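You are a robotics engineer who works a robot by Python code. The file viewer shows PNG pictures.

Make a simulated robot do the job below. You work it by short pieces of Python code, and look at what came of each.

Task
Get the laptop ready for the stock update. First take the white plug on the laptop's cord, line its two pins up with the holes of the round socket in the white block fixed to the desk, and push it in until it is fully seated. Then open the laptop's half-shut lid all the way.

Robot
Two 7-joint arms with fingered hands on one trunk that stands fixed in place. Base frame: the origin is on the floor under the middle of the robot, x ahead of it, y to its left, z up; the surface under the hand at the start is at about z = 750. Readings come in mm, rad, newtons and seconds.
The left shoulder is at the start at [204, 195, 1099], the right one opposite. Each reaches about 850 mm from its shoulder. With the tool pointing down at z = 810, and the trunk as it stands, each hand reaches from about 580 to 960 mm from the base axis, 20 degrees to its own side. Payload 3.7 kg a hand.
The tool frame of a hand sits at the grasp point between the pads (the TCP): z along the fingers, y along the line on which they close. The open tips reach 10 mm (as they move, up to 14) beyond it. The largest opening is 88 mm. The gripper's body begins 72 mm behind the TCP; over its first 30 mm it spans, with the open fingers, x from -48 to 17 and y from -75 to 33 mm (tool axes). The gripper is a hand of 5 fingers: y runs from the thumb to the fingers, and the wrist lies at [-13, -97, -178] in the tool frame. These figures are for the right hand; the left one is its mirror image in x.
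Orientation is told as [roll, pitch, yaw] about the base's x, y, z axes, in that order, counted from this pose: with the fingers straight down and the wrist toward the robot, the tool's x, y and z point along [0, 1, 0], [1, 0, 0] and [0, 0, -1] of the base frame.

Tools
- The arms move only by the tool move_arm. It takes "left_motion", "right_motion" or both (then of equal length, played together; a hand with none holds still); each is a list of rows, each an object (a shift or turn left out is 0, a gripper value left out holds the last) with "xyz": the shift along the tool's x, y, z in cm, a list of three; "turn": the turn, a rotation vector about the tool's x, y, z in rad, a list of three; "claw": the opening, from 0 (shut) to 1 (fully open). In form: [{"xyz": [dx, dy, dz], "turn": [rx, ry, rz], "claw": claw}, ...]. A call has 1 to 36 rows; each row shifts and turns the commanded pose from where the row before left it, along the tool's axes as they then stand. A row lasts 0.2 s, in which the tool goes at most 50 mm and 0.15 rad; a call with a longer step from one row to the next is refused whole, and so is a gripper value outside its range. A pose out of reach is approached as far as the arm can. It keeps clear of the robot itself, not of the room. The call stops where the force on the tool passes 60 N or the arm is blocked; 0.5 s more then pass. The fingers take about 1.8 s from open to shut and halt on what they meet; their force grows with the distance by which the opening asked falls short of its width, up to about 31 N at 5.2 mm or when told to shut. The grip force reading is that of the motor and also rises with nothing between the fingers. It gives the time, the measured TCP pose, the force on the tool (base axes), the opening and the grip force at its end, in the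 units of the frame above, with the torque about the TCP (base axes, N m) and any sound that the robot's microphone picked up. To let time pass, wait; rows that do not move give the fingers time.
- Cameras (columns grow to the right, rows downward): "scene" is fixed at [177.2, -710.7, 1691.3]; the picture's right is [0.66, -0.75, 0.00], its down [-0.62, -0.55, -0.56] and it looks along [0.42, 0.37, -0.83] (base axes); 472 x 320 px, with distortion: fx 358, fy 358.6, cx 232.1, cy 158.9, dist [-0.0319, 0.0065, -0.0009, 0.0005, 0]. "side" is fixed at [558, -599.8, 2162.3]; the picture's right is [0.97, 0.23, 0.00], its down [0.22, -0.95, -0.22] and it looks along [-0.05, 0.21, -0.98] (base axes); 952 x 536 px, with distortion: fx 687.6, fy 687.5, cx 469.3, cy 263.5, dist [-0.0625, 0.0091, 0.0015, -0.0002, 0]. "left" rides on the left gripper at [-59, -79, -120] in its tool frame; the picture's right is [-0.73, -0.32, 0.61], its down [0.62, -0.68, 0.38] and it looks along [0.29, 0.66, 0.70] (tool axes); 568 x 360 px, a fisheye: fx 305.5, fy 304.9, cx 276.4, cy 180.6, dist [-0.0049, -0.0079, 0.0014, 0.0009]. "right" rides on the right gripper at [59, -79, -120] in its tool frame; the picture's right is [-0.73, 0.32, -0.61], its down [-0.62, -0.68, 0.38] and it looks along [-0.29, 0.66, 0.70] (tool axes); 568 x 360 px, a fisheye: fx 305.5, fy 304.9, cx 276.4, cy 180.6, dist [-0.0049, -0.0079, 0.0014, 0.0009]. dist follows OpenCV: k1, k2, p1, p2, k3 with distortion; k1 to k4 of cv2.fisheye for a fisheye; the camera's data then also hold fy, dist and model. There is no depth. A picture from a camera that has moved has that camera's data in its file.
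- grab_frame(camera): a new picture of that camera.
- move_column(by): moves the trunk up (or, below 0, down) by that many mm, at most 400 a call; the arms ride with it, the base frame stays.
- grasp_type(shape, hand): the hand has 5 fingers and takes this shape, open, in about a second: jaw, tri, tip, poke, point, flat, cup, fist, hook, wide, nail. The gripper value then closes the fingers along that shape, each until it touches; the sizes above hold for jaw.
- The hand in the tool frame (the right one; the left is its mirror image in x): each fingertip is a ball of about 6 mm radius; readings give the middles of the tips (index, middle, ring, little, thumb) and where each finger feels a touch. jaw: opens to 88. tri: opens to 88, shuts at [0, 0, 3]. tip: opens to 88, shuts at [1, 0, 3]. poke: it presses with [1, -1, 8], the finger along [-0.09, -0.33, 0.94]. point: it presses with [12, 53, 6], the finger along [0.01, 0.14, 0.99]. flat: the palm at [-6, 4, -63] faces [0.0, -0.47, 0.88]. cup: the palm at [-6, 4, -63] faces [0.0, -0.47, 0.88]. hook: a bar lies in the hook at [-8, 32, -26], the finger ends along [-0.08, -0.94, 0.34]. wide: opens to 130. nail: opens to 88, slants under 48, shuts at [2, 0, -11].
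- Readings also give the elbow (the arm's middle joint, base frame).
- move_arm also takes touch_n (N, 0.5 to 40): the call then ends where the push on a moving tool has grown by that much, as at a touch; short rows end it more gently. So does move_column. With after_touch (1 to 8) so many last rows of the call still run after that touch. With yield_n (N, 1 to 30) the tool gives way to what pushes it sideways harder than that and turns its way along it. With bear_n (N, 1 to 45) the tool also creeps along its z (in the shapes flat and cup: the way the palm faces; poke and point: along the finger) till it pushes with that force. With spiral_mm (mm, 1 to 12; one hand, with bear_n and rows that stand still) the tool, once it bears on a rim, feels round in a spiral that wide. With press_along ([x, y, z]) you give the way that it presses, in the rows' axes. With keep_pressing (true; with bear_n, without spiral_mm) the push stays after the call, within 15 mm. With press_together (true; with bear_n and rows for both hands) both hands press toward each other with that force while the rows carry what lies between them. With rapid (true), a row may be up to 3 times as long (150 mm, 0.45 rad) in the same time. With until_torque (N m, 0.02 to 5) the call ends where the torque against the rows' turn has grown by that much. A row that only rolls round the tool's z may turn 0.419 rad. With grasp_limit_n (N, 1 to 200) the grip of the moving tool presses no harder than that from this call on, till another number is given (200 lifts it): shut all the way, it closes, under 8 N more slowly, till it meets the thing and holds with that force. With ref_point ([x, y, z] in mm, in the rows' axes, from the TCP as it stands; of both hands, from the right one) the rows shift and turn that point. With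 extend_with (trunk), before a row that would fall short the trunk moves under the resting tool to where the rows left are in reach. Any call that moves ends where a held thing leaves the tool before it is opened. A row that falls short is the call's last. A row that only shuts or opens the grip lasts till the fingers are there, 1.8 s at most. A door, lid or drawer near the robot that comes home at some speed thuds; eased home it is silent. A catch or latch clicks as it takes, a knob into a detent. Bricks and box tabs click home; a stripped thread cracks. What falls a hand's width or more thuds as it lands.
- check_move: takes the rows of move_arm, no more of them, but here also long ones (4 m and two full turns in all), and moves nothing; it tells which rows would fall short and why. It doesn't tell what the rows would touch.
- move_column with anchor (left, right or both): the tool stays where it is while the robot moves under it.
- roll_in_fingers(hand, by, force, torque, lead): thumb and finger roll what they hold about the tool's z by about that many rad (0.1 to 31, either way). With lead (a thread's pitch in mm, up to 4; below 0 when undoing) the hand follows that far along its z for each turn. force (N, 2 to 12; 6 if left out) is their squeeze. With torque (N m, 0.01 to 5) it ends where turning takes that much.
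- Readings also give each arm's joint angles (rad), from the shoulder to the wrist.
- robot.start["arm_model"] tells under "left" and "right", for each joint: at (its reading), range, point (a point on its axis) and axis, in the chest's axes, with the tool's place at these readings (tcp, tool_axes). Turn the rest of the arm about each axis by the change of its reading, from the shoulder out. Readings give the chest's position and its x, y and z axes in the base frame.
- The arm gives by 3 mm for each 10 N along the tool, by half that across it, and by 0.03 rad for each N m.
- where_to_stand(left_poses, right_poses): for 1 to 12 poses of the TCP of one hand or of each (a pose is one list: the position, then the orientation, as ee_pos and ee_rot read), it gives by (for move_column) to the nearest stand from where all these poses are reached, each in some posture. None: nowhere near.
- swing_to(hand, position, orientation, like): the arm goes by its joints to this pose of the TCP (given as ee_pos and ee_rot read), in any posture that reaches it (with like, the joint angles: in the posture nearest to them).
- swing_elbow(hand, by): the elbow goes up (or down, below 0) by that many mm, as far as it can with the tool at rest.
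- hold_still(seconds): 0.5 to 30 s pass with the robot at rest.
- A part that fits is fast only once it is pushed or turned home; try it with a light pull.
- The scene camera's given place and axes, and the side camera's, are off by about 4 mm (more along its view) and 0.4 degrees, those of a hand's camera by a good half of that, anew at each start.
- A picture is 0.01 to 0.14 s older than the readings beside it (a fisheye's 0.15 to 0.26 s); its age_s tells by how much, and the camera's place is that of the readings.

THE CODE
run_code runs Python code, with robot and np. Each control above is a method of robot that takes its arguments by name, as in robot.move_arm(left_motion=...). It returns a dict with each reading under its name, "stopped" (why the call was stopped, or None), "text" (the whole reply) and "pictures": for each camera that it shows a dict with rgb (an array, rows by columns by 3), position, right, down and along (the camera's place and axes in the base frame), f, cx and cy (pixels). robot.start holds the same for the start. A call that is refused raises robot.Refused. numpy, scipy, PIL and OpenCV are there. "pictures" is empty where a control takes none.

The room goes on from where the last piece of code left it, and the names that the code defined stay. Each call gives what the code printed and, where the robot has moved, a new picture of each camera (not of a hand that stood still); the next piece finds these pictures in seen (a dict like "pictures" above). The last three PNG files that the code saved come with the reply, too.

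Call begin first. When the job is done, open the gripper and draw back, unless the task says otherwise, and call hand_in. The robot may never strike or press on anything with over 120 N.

Request:
begin()

```text
The code runs in /workdir/runs/start0.
t: 0.0
left_ee_pos: [595.8, -23.3, 1092.0]
left_ee_rot: [0.0, 0.0, 0.002]
left_ft_force: [0.5, 0.2, 0.3]
left_wrist_torque: [0.0, 0.01, 0.0]
left_finger_gap: 87.6
left_finger_force: 0.0
left_shape: jaw
left_fingertips: [[-4.8, 48.6, 1.8], [8.2, 50.0, 2.3], [23.1, 48.9, -0.1], [36.8, 48.1, -16.2], [1.0, -50.0, 0.7]]
left_joint angles: [2.208, 0.304, -1.108, 1.998, 1.157, -2.011, 1.477]
left_elbow: [529.3, 270.1, 1142.2]
right_ee_pos: [407.4, -436.2, 1084.0]
right_ee_rot: [-0.001, -0.001, 0.001]
right_ft_force: [0.1, 0.0, 0.3]
right_wrist_torque: [0.02, -0.03, -0.02]
right_finger_gap: 87.5
right_finger_force: 0.1
right_shape: jaw
right_fingertips: [[5.0, 49.3, 2.1], [-8.7, 49.2, 3.5], [-23.1, 49.7, 0.6], [-36.3, 48.6, -16.3], [-0.2, -50.7, 0.5]]
right_joint angles: [1.508, 2.517, -0.805, 2.288, 2.217, -0.864, -0.072]
right_elbow: [5.6, -407.4, 1263.8]
trunk travel left (down, up): [-125.0, 290.0]
chest position: [186.3, -0.4, 1109.4]
chest axes: [[0.8521, 0.0002, -0.5235], [-0.0002, 1.0, 0.0], [0.5235, 0.0001, 0.8521]]
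at 0 s; pictures: scene, right, left, side
```

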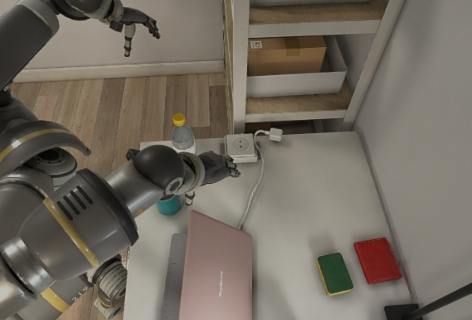

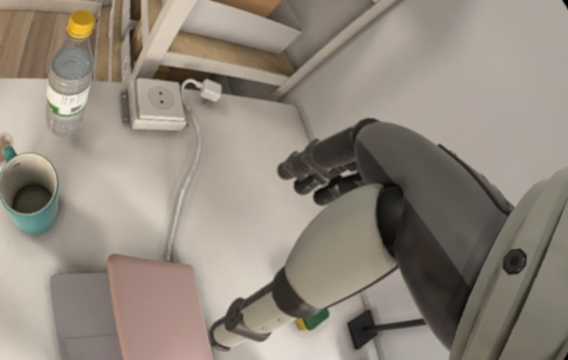

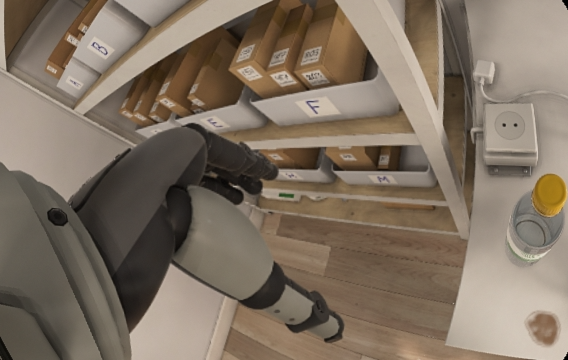

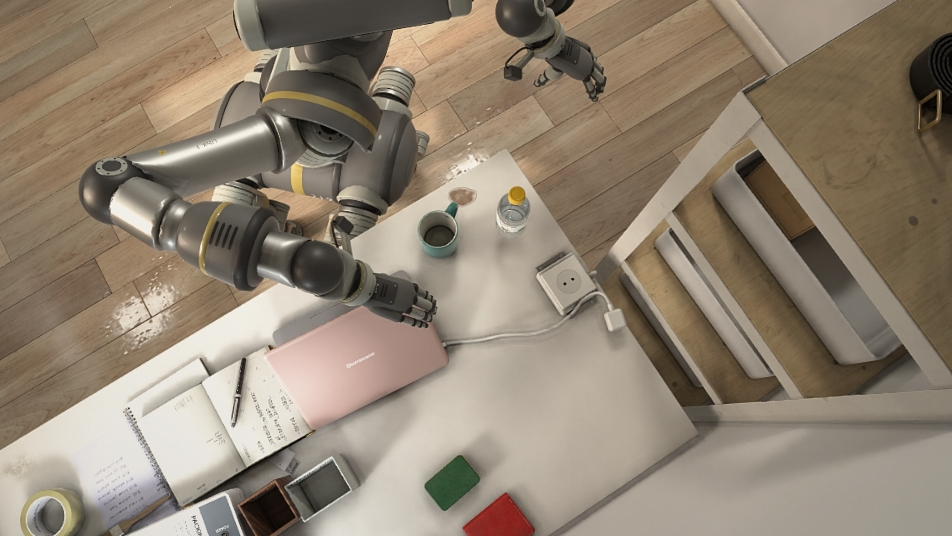

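```python
import cv2, json
from PIL import Image
from scipy.spatial.transform import Rotation as Rot
print(robot.start.keys())
for k,p in robot.start['pictures'].items():
    print(k,{kk:(vv if kk!='rgb' else vv.shape) for kk,vv in p.items()})
print(json.dumps(robot.start['arm_model'],default=lambda o:np.asarray(o).tolist()))
def crop(p,x0,y0,x1,y1,s,name):
    im=p['rgb'][y0:y1,x0:x1]
    im=cv2.resize(im,None,fx=s,fy=s,interpolation=cv2.INTER_CUBIC)
    Image.fromarray(im).save(name)
P=robot.start['pictures']
crop(P['side'],500,220,680,360,6,'a.png')
crop(P['right'],100,50,260,160,6,'b.png')
crop(P['left'],440,40,568,200,6,'c.png')
```

```text
dict_keys(['stopped', 'text', 't', 'left_ee_pos', 'left_ee_rot', 'left_ft_force', 'left_wrist_torque', 'left_finger_gap', 'left_finger_force', 'left_shape', 'left_fingertips', 'left_joint angles', 'left_elbow', 'right_ee_pos', 'right_ee_rot', 'right_ft_force', 'right_wrist_torque', 'right_finger_gap', 'right_finger_force', 'right_shape', 'right_fingertips', 'right_joint angles', 'right_elbow', 'trunk travel left (down, up)', 'chest position', 'chest axes', 'pictures', 'arm_model'])
scene {'position': array([ 177.2, -710.7, 1691.3]), 'right': array([ 0.6643, -0.7475,  0.    ]), 'down': array([-0.62  , -0.551 , -0.5586]), 'along': array([ 0.4175,  0.371 , -0.8295]), 'f': 358.0, 'cx': 232.1, 'cy': 158.9, 'fy': 358.6, 'dist': array([-0.0319,  0.0065, -0.0009,  0.0005,  0.    ]), 'model': 'radial', 'age_s': 0.073, 'rgb': (320, 472, 3)}
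right {'position': array([ 328.3, -375.9, 1204.4]), 'right': array([ 0.3218, -0.7273,  0.6062]), 'down': array([-0.6815, -0.6223, -0.3851]), 'along': array([ 0.6573, -0.2892, -0.6959]), 'f': 305.5, 'cx': 276.4, 'cy': 180.6, 'fy': 304.9, 'dist': array([-0.0049, -0.0079,  0.0014,  0.0009]), 'model': 'fisheye', 'age_s': 0.228, 'rgb': (360, 568, 3)}
left {'position': array([ 516.5,  -82. , 1211. ]), 'right': array([-0.3224, -0.7261, -0.6072]), 'down': array([-0.6817,  0.6231, -0.3832]), 'along': array([ 0.6567,  0.2904, -0.696 ]), 'f': 305.5, 'cx': 276.4, 'cy': 180.6, 'fy': 304.9, 'dist': array([-0.0049, -0.0079,  0.0014,  0.0009]), 'model': 'fisheye', 'age_s': 0.21, 'rgb': (360, 568, 3)}
side {'position': array([ 558. , -599.8, 2162.3]), 'right': array([0.9742, 0.2257, 0.    ]), 'down': array([ 0.2201, -0.9502, -0.2207]), 'along': array([-0.0498,  0.215 , -0.9753]), 'f': 687.6, 'cx': 469.3, 'cy': 263.5, 'fy': 687.5, 'dist': array([-0.0625,  0.0091,  0.0015, -0.0002,  0.    ]), 'model': 'radial', 'age_s': 0.049, 'rgb': (536, 952, 3)}
{"left": {"at": [2.20819, 0.30334, -1.10881, 1.99788, 1.15803, -2.0101, 1.47602], "range": [[-1.15192, 2.96706], [-0.40143, 2.56563], [-2.56563, 2.56563], [0.03491, 2.51327], [-2.86234, 2.86234], [-2.00713, 2.00713], [-3.00197, 3.00197]], "point": [[20.0, 125.0, 0.0], [20.0, 195.0, 0.0], [96.6, 224.8, 56.7], [273.7, 268.8, 204.5], [258.3, 177.7, 249.6], [182.4, -10.6, 298.8], [233.6, -10.5, 278.7]], "axis": [[0.0, -1.0, 0.0], [-0.5951, 0.0, 0.8037], [-0.767, -0.2987, -0.5679], [0.6397, -0.4254, -0.6402], [0.3636, 0.9013, -0.2356], [-0.3636, -0.0955, -0.9266], [-0.9309, -0.0008, 0.3654]], "slides": [false, false, false, false, false, false, false], "tcp": [358.0, -23.0, 198.1], "tool_axes": [[-0.0011, 1.0, -0.0006], [0.852, 0.0012, 0.5235], [0.5235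, 0.0, -0.852]]}, "right": {"at": [1.50866, 2.51642, -0.80407, 2.28865, 2.21622, -0.86411, -0.07226], "range": [[-1.15192, 2.96706], [-0.40143, 2.56563], [-2.56563, 2.56563], [0.03491, 2.51327], [-2.86234, 2.86234], [-2.00713, 2.00713], [-3.00197, 3.00197]], "point": [[20.0, -125.0, 0.0], [20.0, -195.0, 0.0], [-60.8, -253.4, 5.0], [-235.4, -407.3, 36.7], [-157.9, -437.4, 97.1], [26.3, -448.9, 195.0], [77.5, -448.9, 174.9]], "axis": [[0.0, -1.0, 0.0], [-0.0621, 0.0, -0.9981], [-0.8093, -0.5853, 0.0503], [-0.3606, 0.5626, 0.744], [0.8816, -0.0548, 0.4688], [-0.0263, -0.9974, -0.0672], [0.9308, 0.0001, -0.3654]], "slides": [false, false, false, false, false, false, false], "tcp": [201.9, -436.3, 94.2], "tool_axes": [[-0.0001, 1.0, -0.0001], [0.852, 0.0001, 0.5235], [0.5235, 0.0, -0.852]]}}
at 0 s; pictures: a.png, b.png, c.png
```

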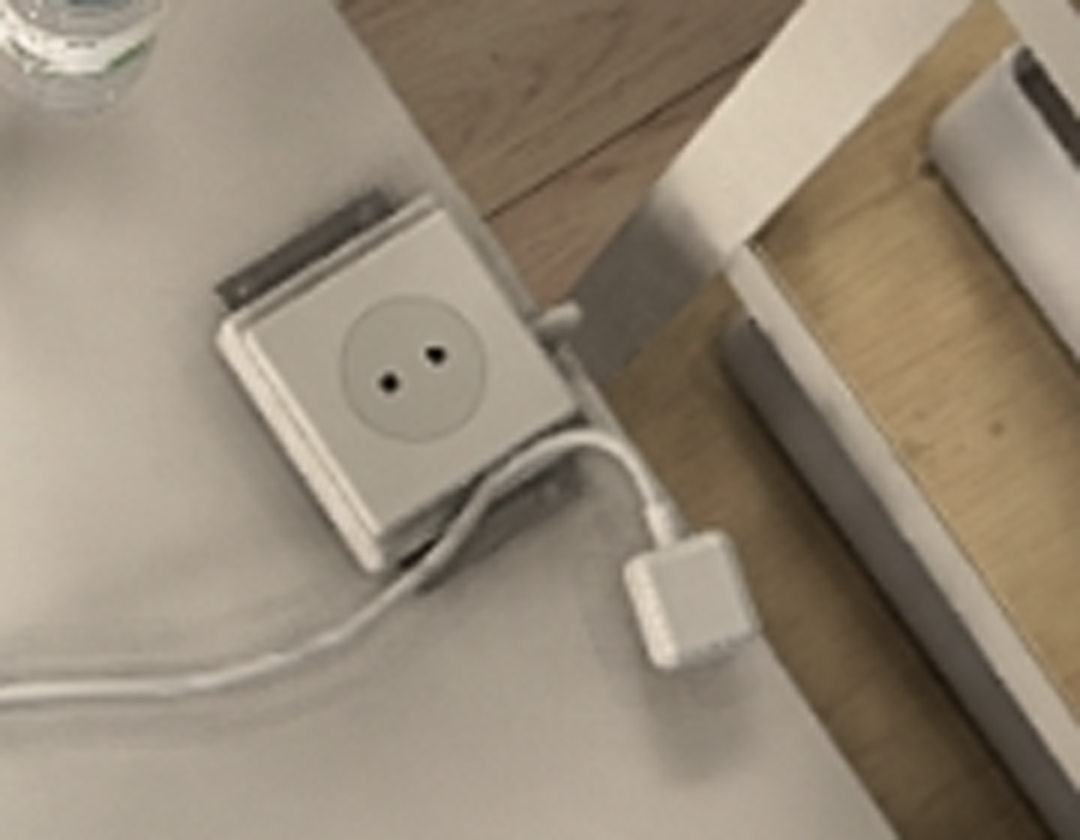

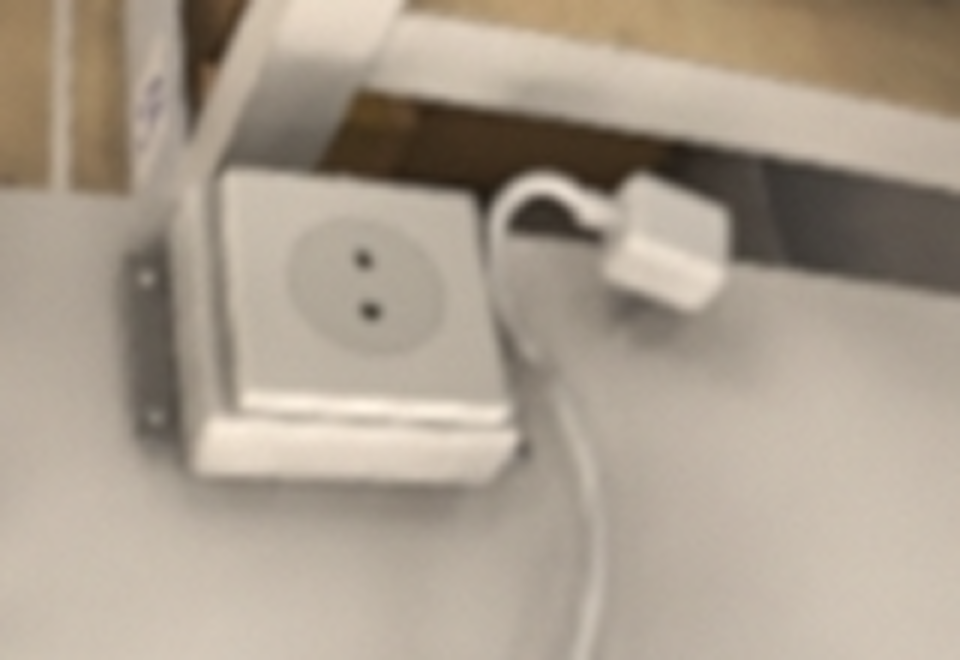

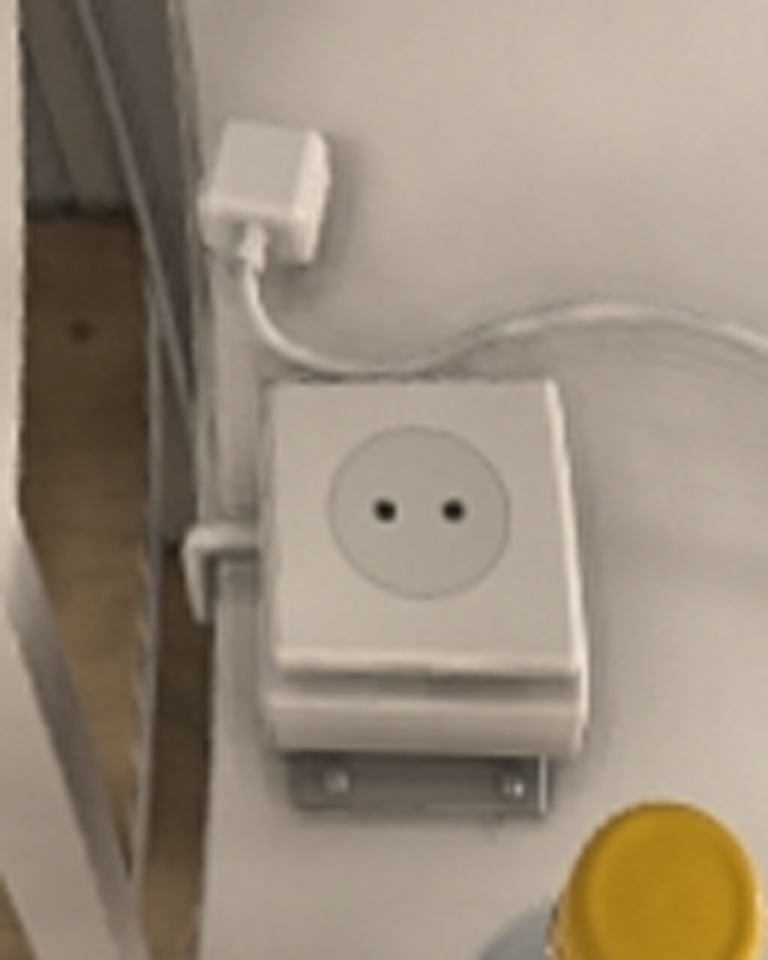

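```python
def Kof(p): return np.array([[p['f'],0,p['cx']],[0,p['fy'],p['cy']],[0,0,1.]])
def Rc(p): return np.array([p['right'],p['down'],p['along']])
def ray(p,uv):
    pt=np.array([[uv]],float)
    if p['model']=='fisheye': n=cv2.fisheye.undistortPoints(pt,Kof(p),np.array(p['dist'],float))[0,0]
    else: n=cv2.undistortPoints(pt,Kof(p),np.array(p['dist'],float))[0,0]
    d=Rc(p).T@np.array([n[0],n[1],1.]); return np.array(p['position'],float),d/np.linalg.norm(d)
def proj(p,X):
    X=np.atleast_2d(np.array(X,float)); c=(X-p['position'])@Rc(p).T
    if p['model']=='fisheye':
        r=np.hypot(c[:,0],c[:,1]); th=np.arctan2(r,c[:,2]); k=p['dist']
        td=th*(1+k[0]*th**2+k[1]*th**4+k[2]*th**6+k[3]*th**8)
        return np.c_[p['f']*td*c[:,0]/np.maximum(r,1e-9)+p['cx'],p['fy']*td*c[:,1]/np.maximum(r,1e-9)+p['cy']]
    return cv2.projectPoints(c.reshape(-1,1,3),np.zeros(3),np.zeros(3),Kof(p),np.array(p['dist'],float))[0].reshape(-1,2)
def onz(p,uv,z):
    o,d=ray(p,uv); return o+d*(z-o[2])/d[2]
def tri(obs):
    A=np.zeros((3,3));b=np.zeros(3);rs=[]
    for p,uv in obs:
        o,d=ray(p,uv);M=np.eye(3)-np.outer(d,d);A+=M;b+=M@o;rs.append((o,M))
    X=np.linalg.solve(A,b); return X,[round(float(np.linalg.norm(M@(X-o))),1) for o,M in rs]
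np.set_printoptions(precision=2,suppress=True)
def c2(x0,y0,s): return lambda u,v:(x0+(u+.5)/s-.5,y0+(v+.5)/s-.5)
a=c2(500,220,6);b=c2(100,50,6);c=c2(440,40,6)
print('hole far',tri([(P['side'],a(436,355)),(P['right'],b(363,260)),(P['left'],c(385,511))]))
print('hole near',tri([(P['side'],a(389,383)),(P['right'],b(371,312)),(P['left'],c(454,511))]))
print('plug top',tri([(P['side'],a(700,592)),(P['right'],b(675,220)),(P['left'],c(260,162))]))
print('cord root',tri([(P['side'],a(668,542)),(P['right'],b(612,220)),(P['left'],c(255,232))]))
print('bottle cap',tri([(P['side'],(517,194)),(P['right'],(81,22)),(P['left'],(550,190))]))
print('block screw',tri([(P['side'],a(243,290)),(P['right'],b(155,415)),(P['left'],c(513,787))]))
print('block screw2',tri([(P['side'],a(367,210)),(P['right'],b(147,278)),(P['left'],c(337,781))]))
print('lid corner',tri([(P['scene'],(191,210)),(P['right'],(110,255))]))
print('lid hinge corner',tri([(P['scene'],(251,234)),(P['right'],(192,266))]))
for n,uv in dict(desk1=(506,150),desk2=(697,434),desk3=(0,450),mug=(438,240),lapH1=(449,364),lapH2=(313,430)).items(): print(n,onz(P['side'],uv,750))
crop(P['side'],220,220,500,460,4,'a.png')
crop(P['scene'],120,90,330,320,4,'b.png')
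```

```text
hole far (array([ 700.23, -275.94,  786.56]), [4.1, 3.9, 0.2])
hole near (array([ 686.63, -289.55,  786.65]), [3.7, 3.5, 0.3])
plug top (array([ 801.87, -336.9 ,  790.85]), [3.8, 4.4, 0.7])
cord root (array([ 790.25, -320.69,  782.74]), [4.1, 4.2, 0.7])
bottle cap (array([ 551.71, -183.73,  959.49]), [3.4, 4.3, 1.8])
block screw (array([ 633.62, -259.79,  750.61]), [4.4, 4.2, 0.8])
block screw2 (array([ 669.03, -223.65,  752.05]), [2.9, 3.1, 0.4])
lid corner (array([ 398.85, -378.58,  893.08]), [0.1, 0.1])
lid hinge corner (array([ 496.45, -496.22,  749.87]), [1.4, 1.4])
desk1 [506.69 -21.55 750.  ]
desk2 [1011.88 -527.55  750.  ]
desk3 [-361.29 -885.08  750.  ]
mug [ 409.61 -253.62  750.  ]
lapH1 [ 492.98 -502.62  750.  ]
lapH2 [ 257.46 -693.09  750.  ]
at 0 s; pictures: a.png, b.png
```

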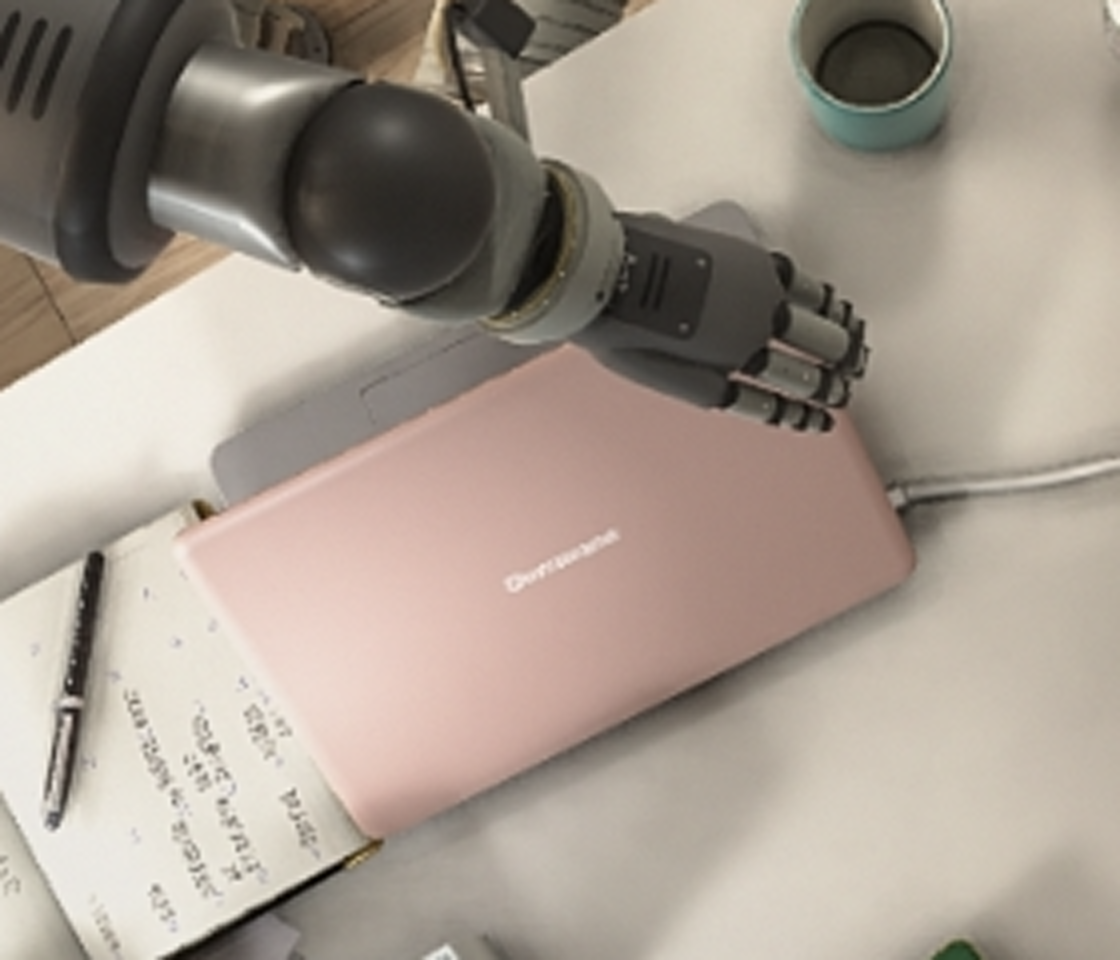

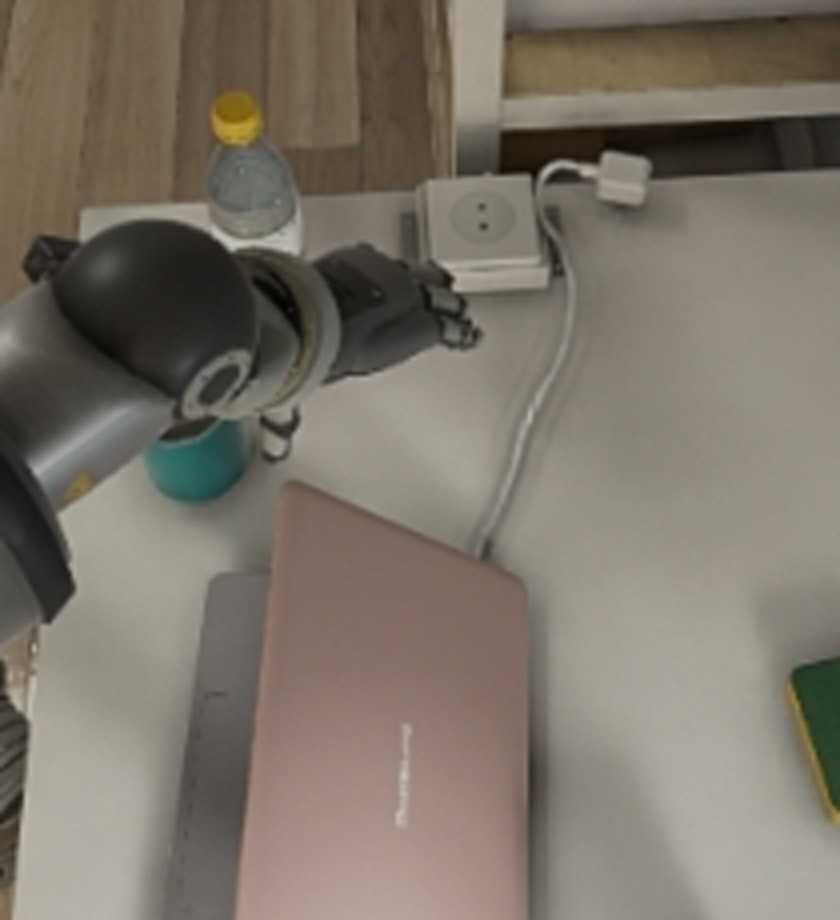

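```python
U=np.array([1,1,0])/2**.5; V=np.array([1,-1,0])/2**.5
def uvz(X): X=np.array(X,float); return np.array([X@U,X@V,X[2]])
def xyz(u,v,z): return u*U+v*V+np.array([0,0,z])
R0=np.array([[0,1,0],[1,0,0],[0,0,-1.]]).T
def Rof(rpy): return Rot.from_euler('xyz',rpy).as_matrix()@R0
def rpyof(R): return Rot.from_matrix(R@R0.T).as_euler('xyz')
last=robot.start
def pose(h='right',r=None):
    r=r or last
    return np.array(r[h+'_ee_pos'],float),Rof(r[h+'_ee_rot'])
def rows_to(p0,R0_,p1,R1,step=35,astep=0.11,claw=None,n=None):
    rv=Rot.from_matrix(R0_.T@R1).as_rotvec()
    if n is None: n=max(1,int(np.ceil(np.linalg.norm(p1-p0)/step)),int(np.ceil(np.linalg.norm(rv)/astep)))
    rows=[];R=R0_.copy()
    for i in range(n):
        d=R.T@((p1-p0)/n)/10
        row={'xyz':[float(x) for x in d],'turn':[float(x) for x in rv/n]}
        if claw is not None: row['claw']=claw
        rows.append(row);R=R@Rot.from_rotvec(rv/n).as_matrix()
    return rows
def show(r,h='right'):
    print('t',r['t'],'stop',r['stopped'],'| pos',r[h+'_ee_pos'],'uvz',uvz(r[h+'_ee_pos']),'rot',r[h+'_ee_rot'],'F',r[h+'_ft_force'],'T',r[h+'_wrist_torque'],'gap',r[h+'_finger_gap'],r[h+'_finger_force'])
    print('   q',r[h+'_joint angles'],'elbow',r[h+'_elbow'],{k:v for k,v in r.items() if 'sound' in k or 'touch' in k})
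def go(p1,R1=None,h='right',step=35,astep=0.11,claw=None,n=None,**kw):
    global last
    p0,Ra=pose(h)
    if R1 is None: R1=Ra
    rows=rows_to(p0,Ra,np.array(p1,float),R1,step,astep,claw,n)
    last=robot.move_arm(**{h+'_motion':rows},**kw); show(last,h); return last
def chk(wps,h='right'):
    p0,Ra=pose(h);rows=[]
    for p1,R1 in wps:
        rows+=rows_to(p0,Ra,np.array(p1,float),R1,n=1);p0,Ra=np.array(p1,float),R1
    r=robot.check_move(**{h+'_motion':rows}); print(r['text']); return r
def fk(h,q,r=None):
    r=r or last; m=robot.start['arm_model'][h]
    Rr=np.eye(3);t=np.zeros(3);pts=[]
    for i in range(7):
        pt=np.array(m['point'][i]);ax=np.array(m['axis'][i]);ax=ax/np.linalg.norm(ax)
        pts.append(Rr@pt+t)
        Ri=Rot.from_rotvec(ax*(q[i]-m['at'][i])).as_matrix()
        t=Rr@(pt-Ri@pt)+t;Rr=Rr@Ri
    pts.append(Rr@np.array(m['tcp'])+t)
    C=np.array(r['chest axes']).T
    return np.array(pts)@C.T+np.array(r['chest position']),C@Rr@np.array(m['tool_axes']).T
print(fk('right',last['right_joint angles']))
for n,X in dict(sock=[693.4,-282.7,786.6],plug=[802,-337,791],desk1=[506.7,-21.5,750],desk2=[1011.9,-527.5,750],desk3=[-361,-885,750],bottle=[552,-184,960],mug=[410,-254,750],H1=[493,-502.6,750],H2=[257.5,-693,750],lid=[399,-378.6,893]).items(): print(n,uvz(X))
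# shelf: corner between post and shelf rails
for n,o in dict(rail1=[(P['scene'],(246,115)),(P['side'],(622,261))],rail1b=[(P['scene'],(246,115)),(P['right'],(166,52))],rail2=[(P['scene'],(248,27)),(P['side'],(668,215))]).items():
    X,e=tri(o);print(n,uvz(X),e)
crop(P['side'],560,0,952,450,2.4,'a.png')
crop(P['scene'],200,0,420,180,4,'b.png')
```

```text
(array([[ 203.37, -125.4 , 1098.93],
       [ 203.38, -195.4 , 1098.93],
       [ 137.16, -253.76, 1145.55],
       [   5.02, -407.61, 1264.08],
       [ 102.64, -437.83, 1274.89],
       [ 310.83, -449.58, 1261.7 ],
       [ 343.9 , -449.58, 1217.75],
       [ 407.58, -436.92, 1083.83]]), array([[ 0.,  1., -0.],
       [ 1., -0.,  0.],
       [ 0., -0., -1.]]))
sock [290.41 690.21 786.6 ]
plug [328.8  805.39 791.  ]
desk1 [343.09 373.49 750.  ]
desk2 [ 342.52 1088.52  750.  ]
desk3 [-881.06  370.52  750.  ]
bottle [260.22 520.43 960.  ]
mug [110.31 469.52 750.  ]
H1 [ -6.79 704.   750.  ]
H2 [-307.95  672.1   750.  ]
lid [ 14.42 549.85 893.  ]
rail1 [404.28 718.32 786.47] [1.9, 1.9]
rail1b [423.05 720.15 770.93] [5.1, 5.1]
rail2 [ 403.99  716.67 1124.47] [2.4, 2.4]
at 0 s; pictures: a.png, b.png
```

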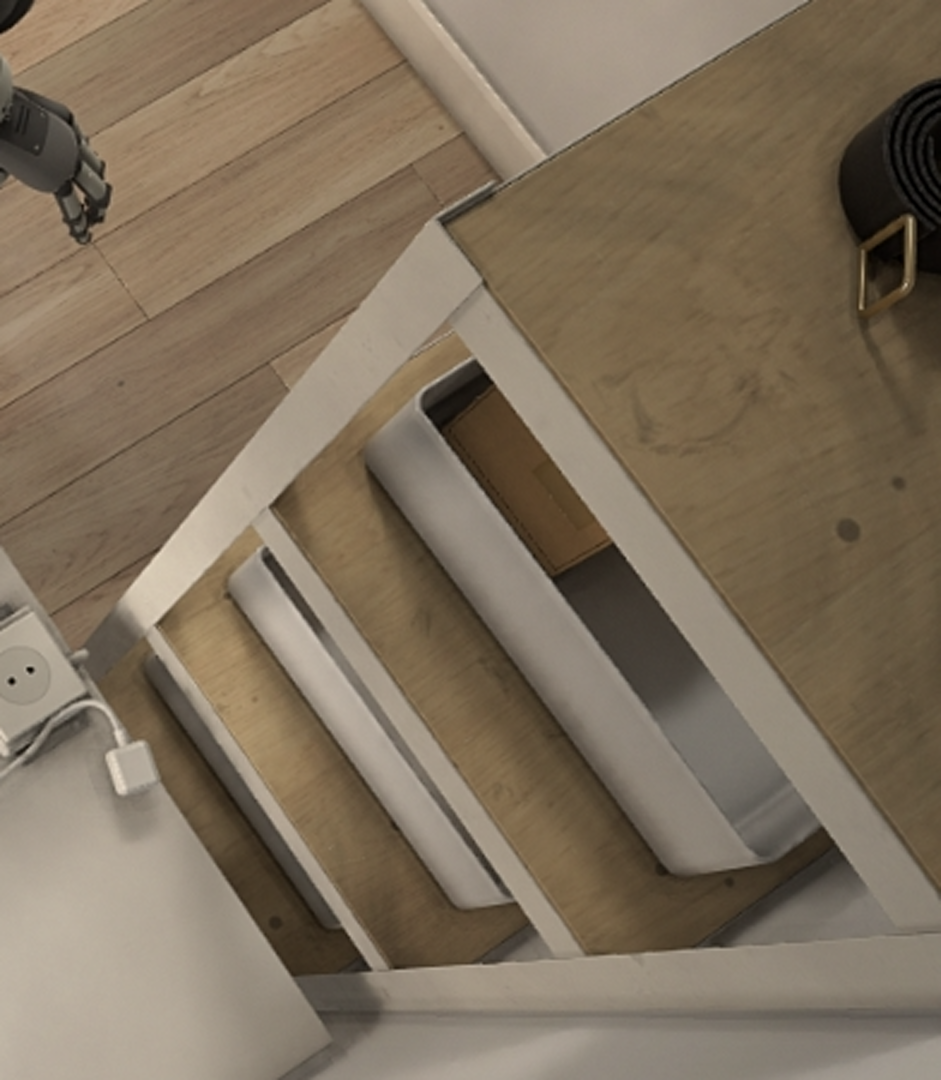

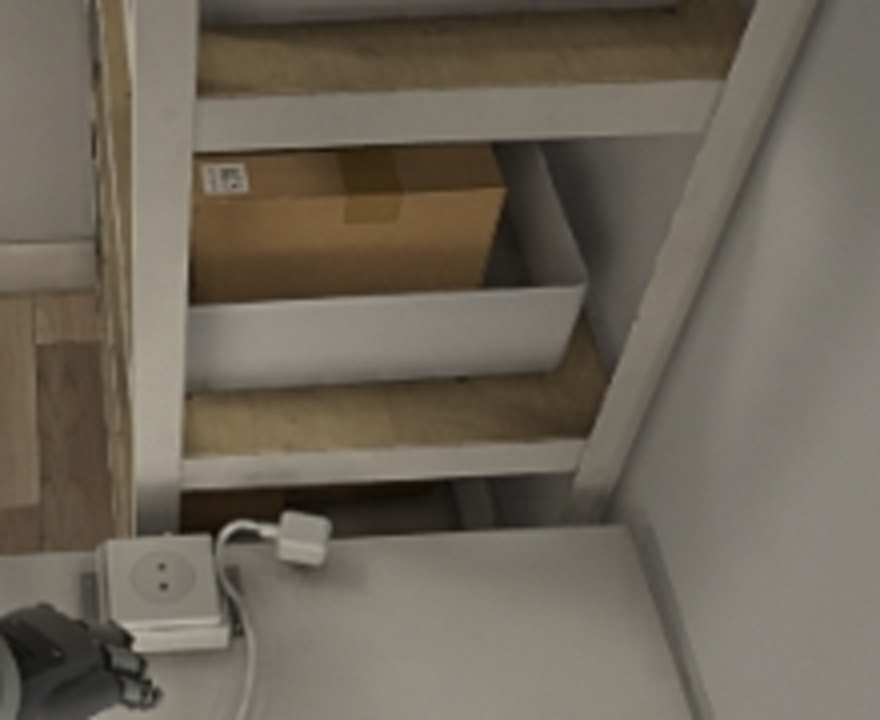

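```python
Ry=lambda deg: Rof([0,0,np.radians(deg)])
chk([(xyz(100,750,1050),Ry(25)),(xyz(200,830,930),Ry(40)),(xyz(329,805,860),Ry(36)),(xyz(329,805,785),Ry(36)),(xyz(329,805,850),Ry(36)),(xyz(290,690,850),Ry(45)),(xyz(290,690,800),Ry(45))])
go(xyz(100,750,1050),Ry(25))
go(xyz(200,830,930),Ry(40))
print(last['text'])
print([uvz(p) for p in fk('right',last['right_joint angles'])[0]])
```

```text
every row is in reach
right fingertips at the last pose, as now bent (base frame): [[725.0, -245.0, 798.0], [736.0, -254.0, 797.0], [745.0, -264.0, 800.0], [753.0, -275.0, 816.0], [658.0, -318.0, 799.0]]
t 2.0 stop None | pos [598.8, -459.5, 1053.4] uvz [  98.5   748.33 1053.4 ] rot [0.0, 0.001, 0.433] F [-0.8, 0.3, -0.6] T [-0.01, -0.03, 0.02] gap 87.5 0.1
   q [1.215, 1.524, -0.237, 1.707, 1.756, -1.382, -0.25] elbow [240.9, -525.9, 1098.0] {}
t 3.7 stop None | pos [730.7, -444.9, 926.2] uvz [202.09 831.27 926.2 ] rot [0.004, -0.001, 0.704] F [-0.1, 0.3, 0.3] T [-0.02, -0.04, -0.02] gap 87.5 0.1
   q [1.496, 0.983, -0.44, 1.194, 1.459, -1.475, -0.731] elbow [377.7, -466.5, 1007.0] {}
t: 3.7
left_ee_pos: [595.9, -23.3, 1091.1]
left_ee_rot: [0.0, -0.001, 0.001]
left_ft_force: [-0.5, -0.2, 0.1]
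left_wrist_torque: [-0.02, 0.05, 0.03]
left_finger_gap: 87.8
left_finger_force: 0.0
left_shape: jaw
left_fingertips: [[-4.8, 48.6, 1.8], [8.2, 50.0, 2.3], [23.1, 48.9, -0.1], [36.8, 48.1, -16.2], [1.0, -50.0, 0.7]]
left_joint angles: [2.21, 0.304, -1.108, 1.998, 1.159, -2.011, 1.477]
left_elbow: [526.1, 270.0, 1137.4]
right_ee_pos: [730.7, -444.9, 926.2]
right_ee_rot: [0.004, -0.001, 0.704]
right_ft_force: [-0.1, 0.3, 0.3]
right_wrist_torque: [-0.02, -0.04, -0.02]
right_finger_gap: 87.5
right_finger_force: 0.1
right_shape: jaw
right_fingertips: [[5.0, 49.3, 2.1], [-8.7, 49.2, 3.5], [-23.1, 49.7, 0.6], [-36.3, 48.6, -16.3], [-0.2, -50.7, 0.5]]
right_joint angles: [1.496, 0.983, -0.44, 1.194, 1.459, -1.475, -0.731]
right_elbow: [377.7, -466.5, 1007.0]
right joints allow a turn about the tool's z of: [3.316, -0.873]
trunk travel left (down, up): [-125.0, 290.0]
chest position: [187.1, -0.9, 1109.9]
chest axes: [[0.8523, 0.0001, -0.5231], [0.0, 1.0, 0.0001], [0.5231, -0.0001, 0.8523]]
[array([  55.33,  233.38, 1099.43]), array([   5.83,  282.87, 1099.42]), array([ -21.2 ,  373.33, 1067.  ]), array([ -61.82,  596.8 , 1007.12]), array([ -19.34,  687.86, 1028.65]), array([ 104.51,  837.35, 1105.87]), array([ 137.63,  839.93, 1062.02]), array([202.56, 832.24, 928.34])]
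at 4 s; pictures: scene, right, side
```

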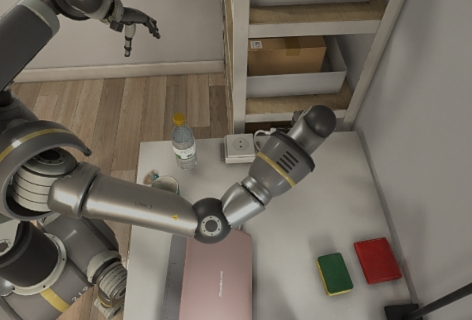

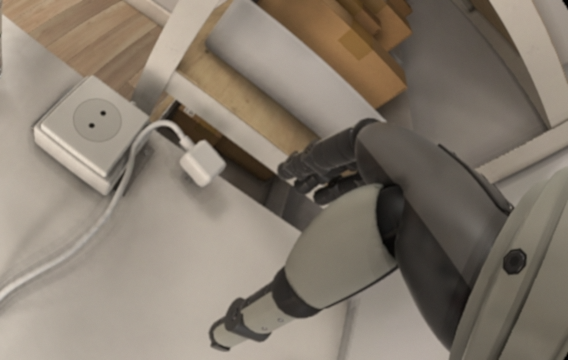

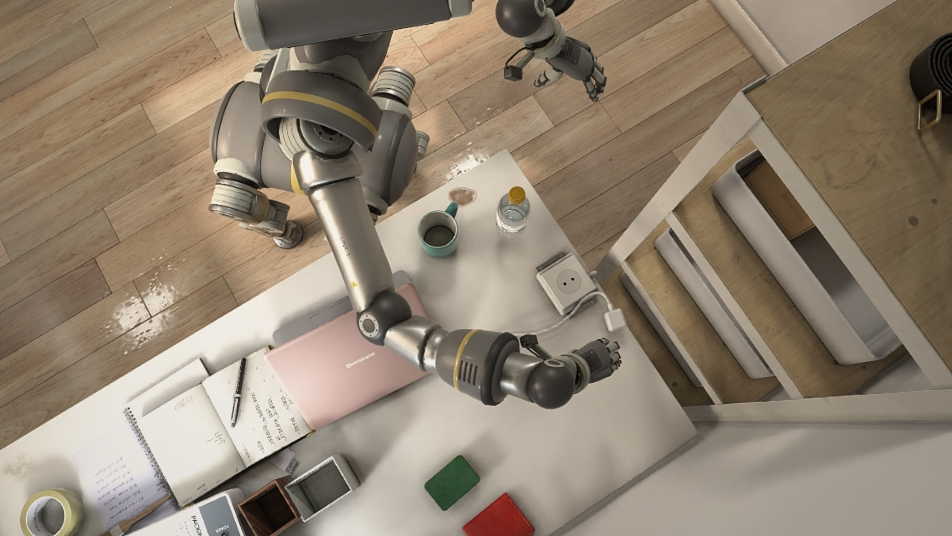

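```python
views=[('start',P['right']),('v1',seen['right'])]
S1=seen['side']
crop(seen['right'],130,100,270,220,7,'a.png')
last=robot.swing_elbow(hand='right',by=130); show(last); print(last['text'])
def arm(h='right'): print([uvz(p).round().tolist() for p in fk(h,last[h+'_joint angles'])[0][[1,3,5,7]]])
arm()
```

```text
t 6.3 stop None | pos [730.8, -445.0, 925.7] uvz [202.09 831.42 925.7 ] rot [0.003, -0.001, 0.702] F [0.2, -0.4, -0.4] T [0.0, 0.03, -0.01] gap 87.5 0.0
   q [2.4, 1.161, -1.979, 1.196, 2.21, -1.002, -0.862] elbow [358.8, -487.9, 1130.4] {}
t: 6.3
left_ee_pos: [595.6, -23.0, 1090.3]
left_ee_rot: [0.0, 0.001, 0.001]
left_ft_force: [0.1, 0.3, -0.1]
left_wrist_torque: [0.01, -0.02, 0.02]
left_finger_gap: 87.8
left_finger_force: 0.1
left_shape: jaw
left_fingertips: [[-4.8, 48.6, 1.8], [8.2, 50.0, 2.3], [23.1, 48.9, -0.1], [36.8, 48.1, -16.2], [1.0, -50.0, 0.7]]
left_joint angles: [2.208, 0.304, -1.11, 1.998, 1.159, -2.009, 1.477]
left_elbow: [526.1, 270.0, 1137.4]
right_ee_pos: [730.8, -445.0, 925.7]
right_ee_rot: [0.003, -0.001, 0.702]
right_ft_force: [0.2, -0.4, -0.4]
right_wrist_torque: [0.0, 0.03, -0.01]
right_finger_gap: 87.5
right_finger_force: 0.0
right_shape: jaw
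right_fingertips: [[5.0, 49.3, 2.1], [-8.7, 49.2, 3.5], [-23.1, 49.7, 0.6], [-36.3, 48.6, -16.3], [-0.2, -50.7, 0.5]]
right_joint angles: [2.4, 1.161, -1.979, 1.196, 2.21, -1.002, -0.862]
right_elbow: [358.8, -487.9, 1130.4]
trunk travel left (down, up): [-125.0, 290.0]
chest position: [187.6, -0.8, 1109.8]
chest axes: [[0.8519, 0.0, -0.5236], [0.0, 1.0, 0.0], [0.5236, 0.0, 0.8519]]
[[6.0, 283.0, 1099.0], [-92.0, 601.0, 1131.0], [104.0, 837.0, 1105.0], [202.0, 832.0, 928.0]]
at 6 s; pictures: scene, side, a.png
```

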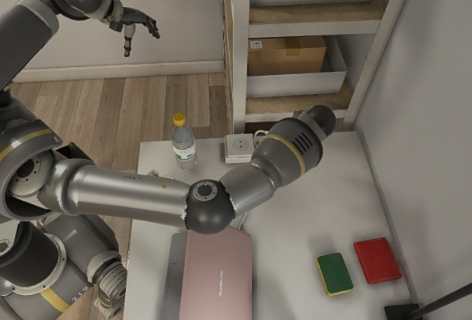

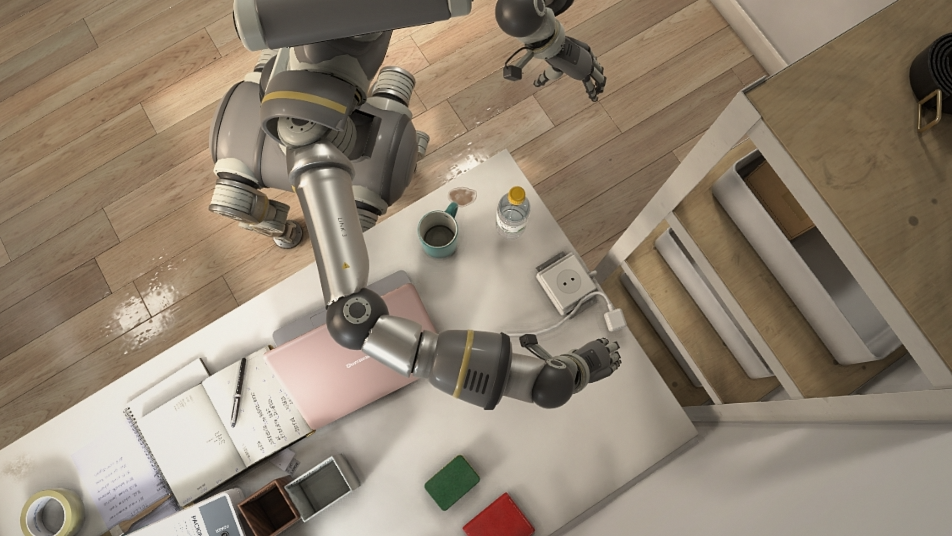

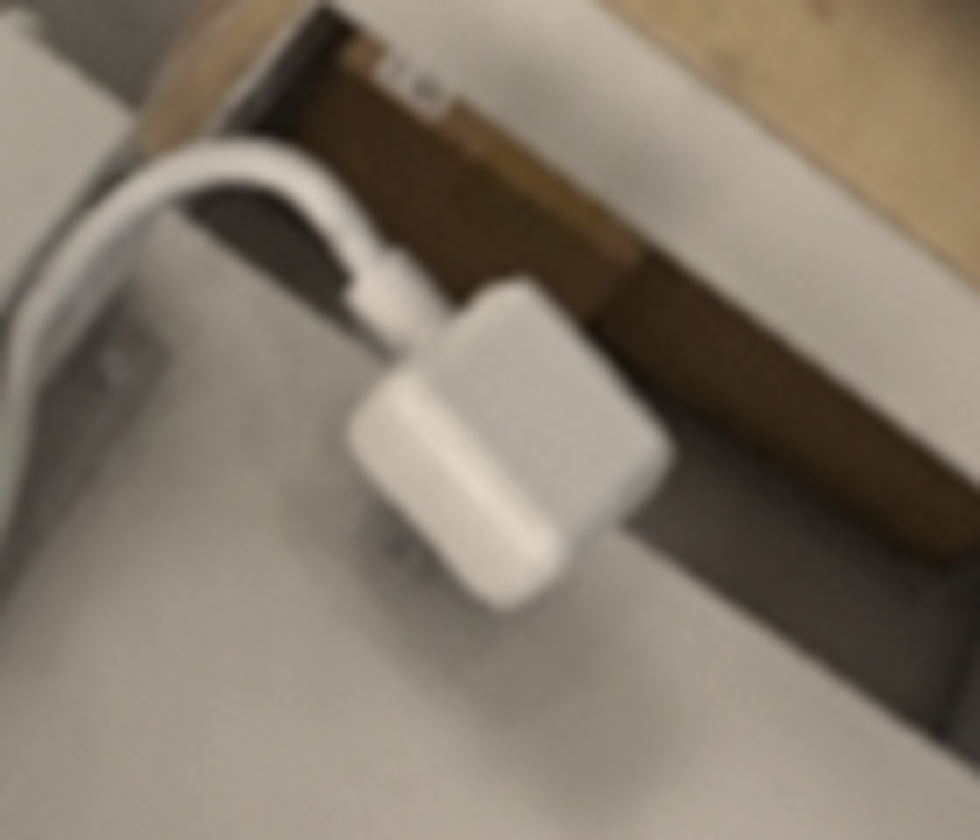

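```python
def Rt(yaw,tilt):  # tilt: fingers lean forward (toward tool +y)
    return Ry(yaw)@Rot.from_rotvec([-np.radians(tilt),0,0]).as_matrix()
print(Rt(45,40)[:,2])
chk([(xyz(250,870,880),Rt(40,40)),(xyz(270,870,825),Rt(40,40))])
go(xyz(250,870,880),Rt(40,40)); arm()
```

```text
[ 0.45  0.45 -0.77]
every row is in reach
right fingertips at the last pose, as now bent (base frame): [[834.0, -396.0, 856.0], [844.0, -406.0, 856.0], [851.0, -418.0, 858.0], [850.0, -435.0, 869.0], [778.0, -449.0, 793.0]]
t 8.1 stop None | pos [793.7, -438.8, 881.2] uvz [250.95 871.51 881.2 ] rot [-0.005, -0.698, 0.702] F [0.2, -0.6, -0.5] T [-0.03, -0.02, -0.01] gap 87.5 0.0
   q [1.627, 1.073, -1.203, 0.881, 2.882, -0.897, -1.656] elbow [370.4, -473.1, 1021.7] {}
[[6.0, 283.0, 1099.0], [-73.0, 598.0, 1021.0], [62.0, 868.0, 956.0], [251.0, 872.0, 882.0]]
at 8 s; pictures: scene, right, side
```

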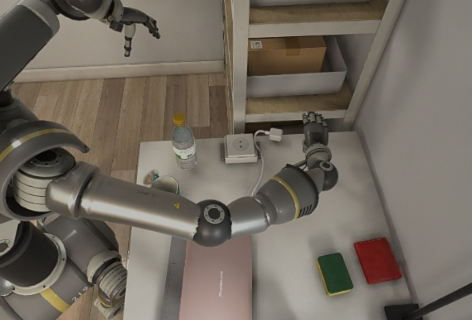

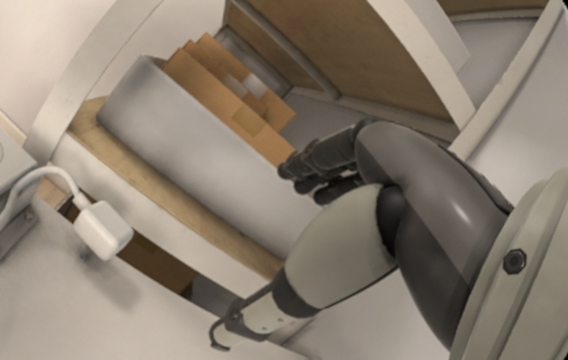

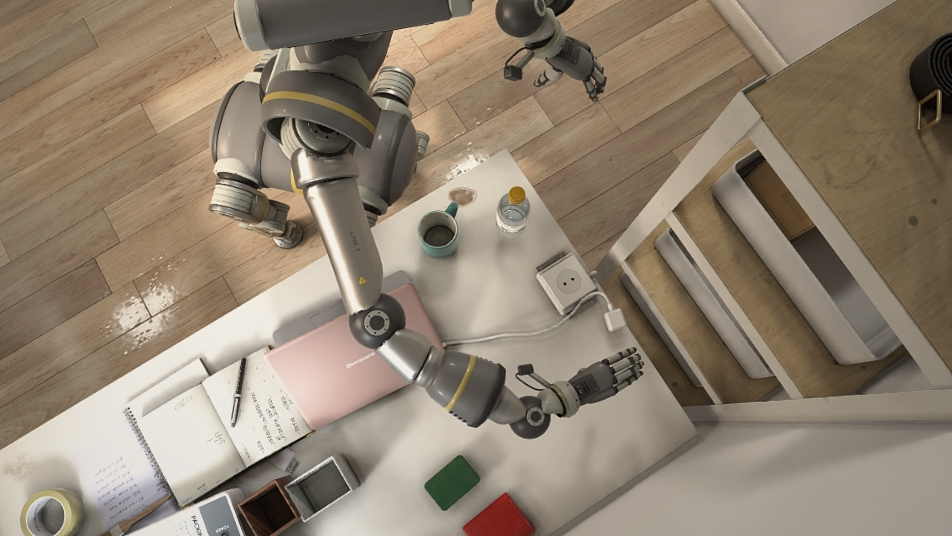

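```python
views.append(('v2',seen['right']))
def grab(cam,n=4):
    ps=[robot.grab_frame(camera=cam)['pictures'][cam] for i in range(n)]
    p=dict(ps[-1]); p['rgb']=np.mean([q['rgb'].astype(float) for q in ps],0).round().astype(np.uint8); return p
def around(p,X,w,s,name,pts=None,gain=False):
    c=proj(p,X)[0];H,W=p['rgb'].shape[:2]
    x0=int(np.clip(c[0]-w,0,W-2*w));y0=int(np.clip(c[1]-w,0,H-2*w))
    im=p['rgb'][y0:y0+2*w,x0:x0+2*w]
    if gain:
        lo,hi=np.percentile(im,[1,99.8]); im=np.clip((im.astype(float)-lo)/(hi-lo)*255,0,255).astype(np.uint8)
    im=cv2.resize(im,None,fx=s,fy=s,interpolation=cv2.INTER_CUBIC)
    if pts is not None:
        for q in proj(p,pts): cv2.circle(im,(int((q[0]-x0+.5)*s),int((q[1]-y0+.5)*s)),3,(255,0,0),-1)
    Image.fromarray(im).save(name); print(name,'x0,y0,s',x0,y0,s); return c2(x0,y0,s)
go(xyz(262,868,825),Rt(40,40),step=20); arm()
p=grab('right');views.append(('v3',p))
a3=around(p,xyz(329,805,772),55,8,'a.png')
a2=around(views[2][1],xyz(329,805,772),55,8,'b.png')
```

```text
t 9.1 stop None | pos [797.8, -428.0, 824.5] uvz [261.49 866.77 824.5 ] rot [0.004, -0.699, 0.695] F [0.6, -0.7, -0.2] T [-0.01, 0.03, 0.01] gap 87.5 0.1
   q [1.459, 0.941, -0.96, 0.74, 2.738, -0.955, -1.7] elbow [386.8, -447.8, 978.6] {}
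[[6.0, 283.0, 1100.0], [-46.0, 591.0, 981.0], [71.0, 864.0, 900.0], [260.0, 867.0, 825.0]]
a.png x0,y0,s 83 138 8
b.png x0,y0,s 45 177 8
at 9 s; pictures: scene, right, side, a.png, b.png
```

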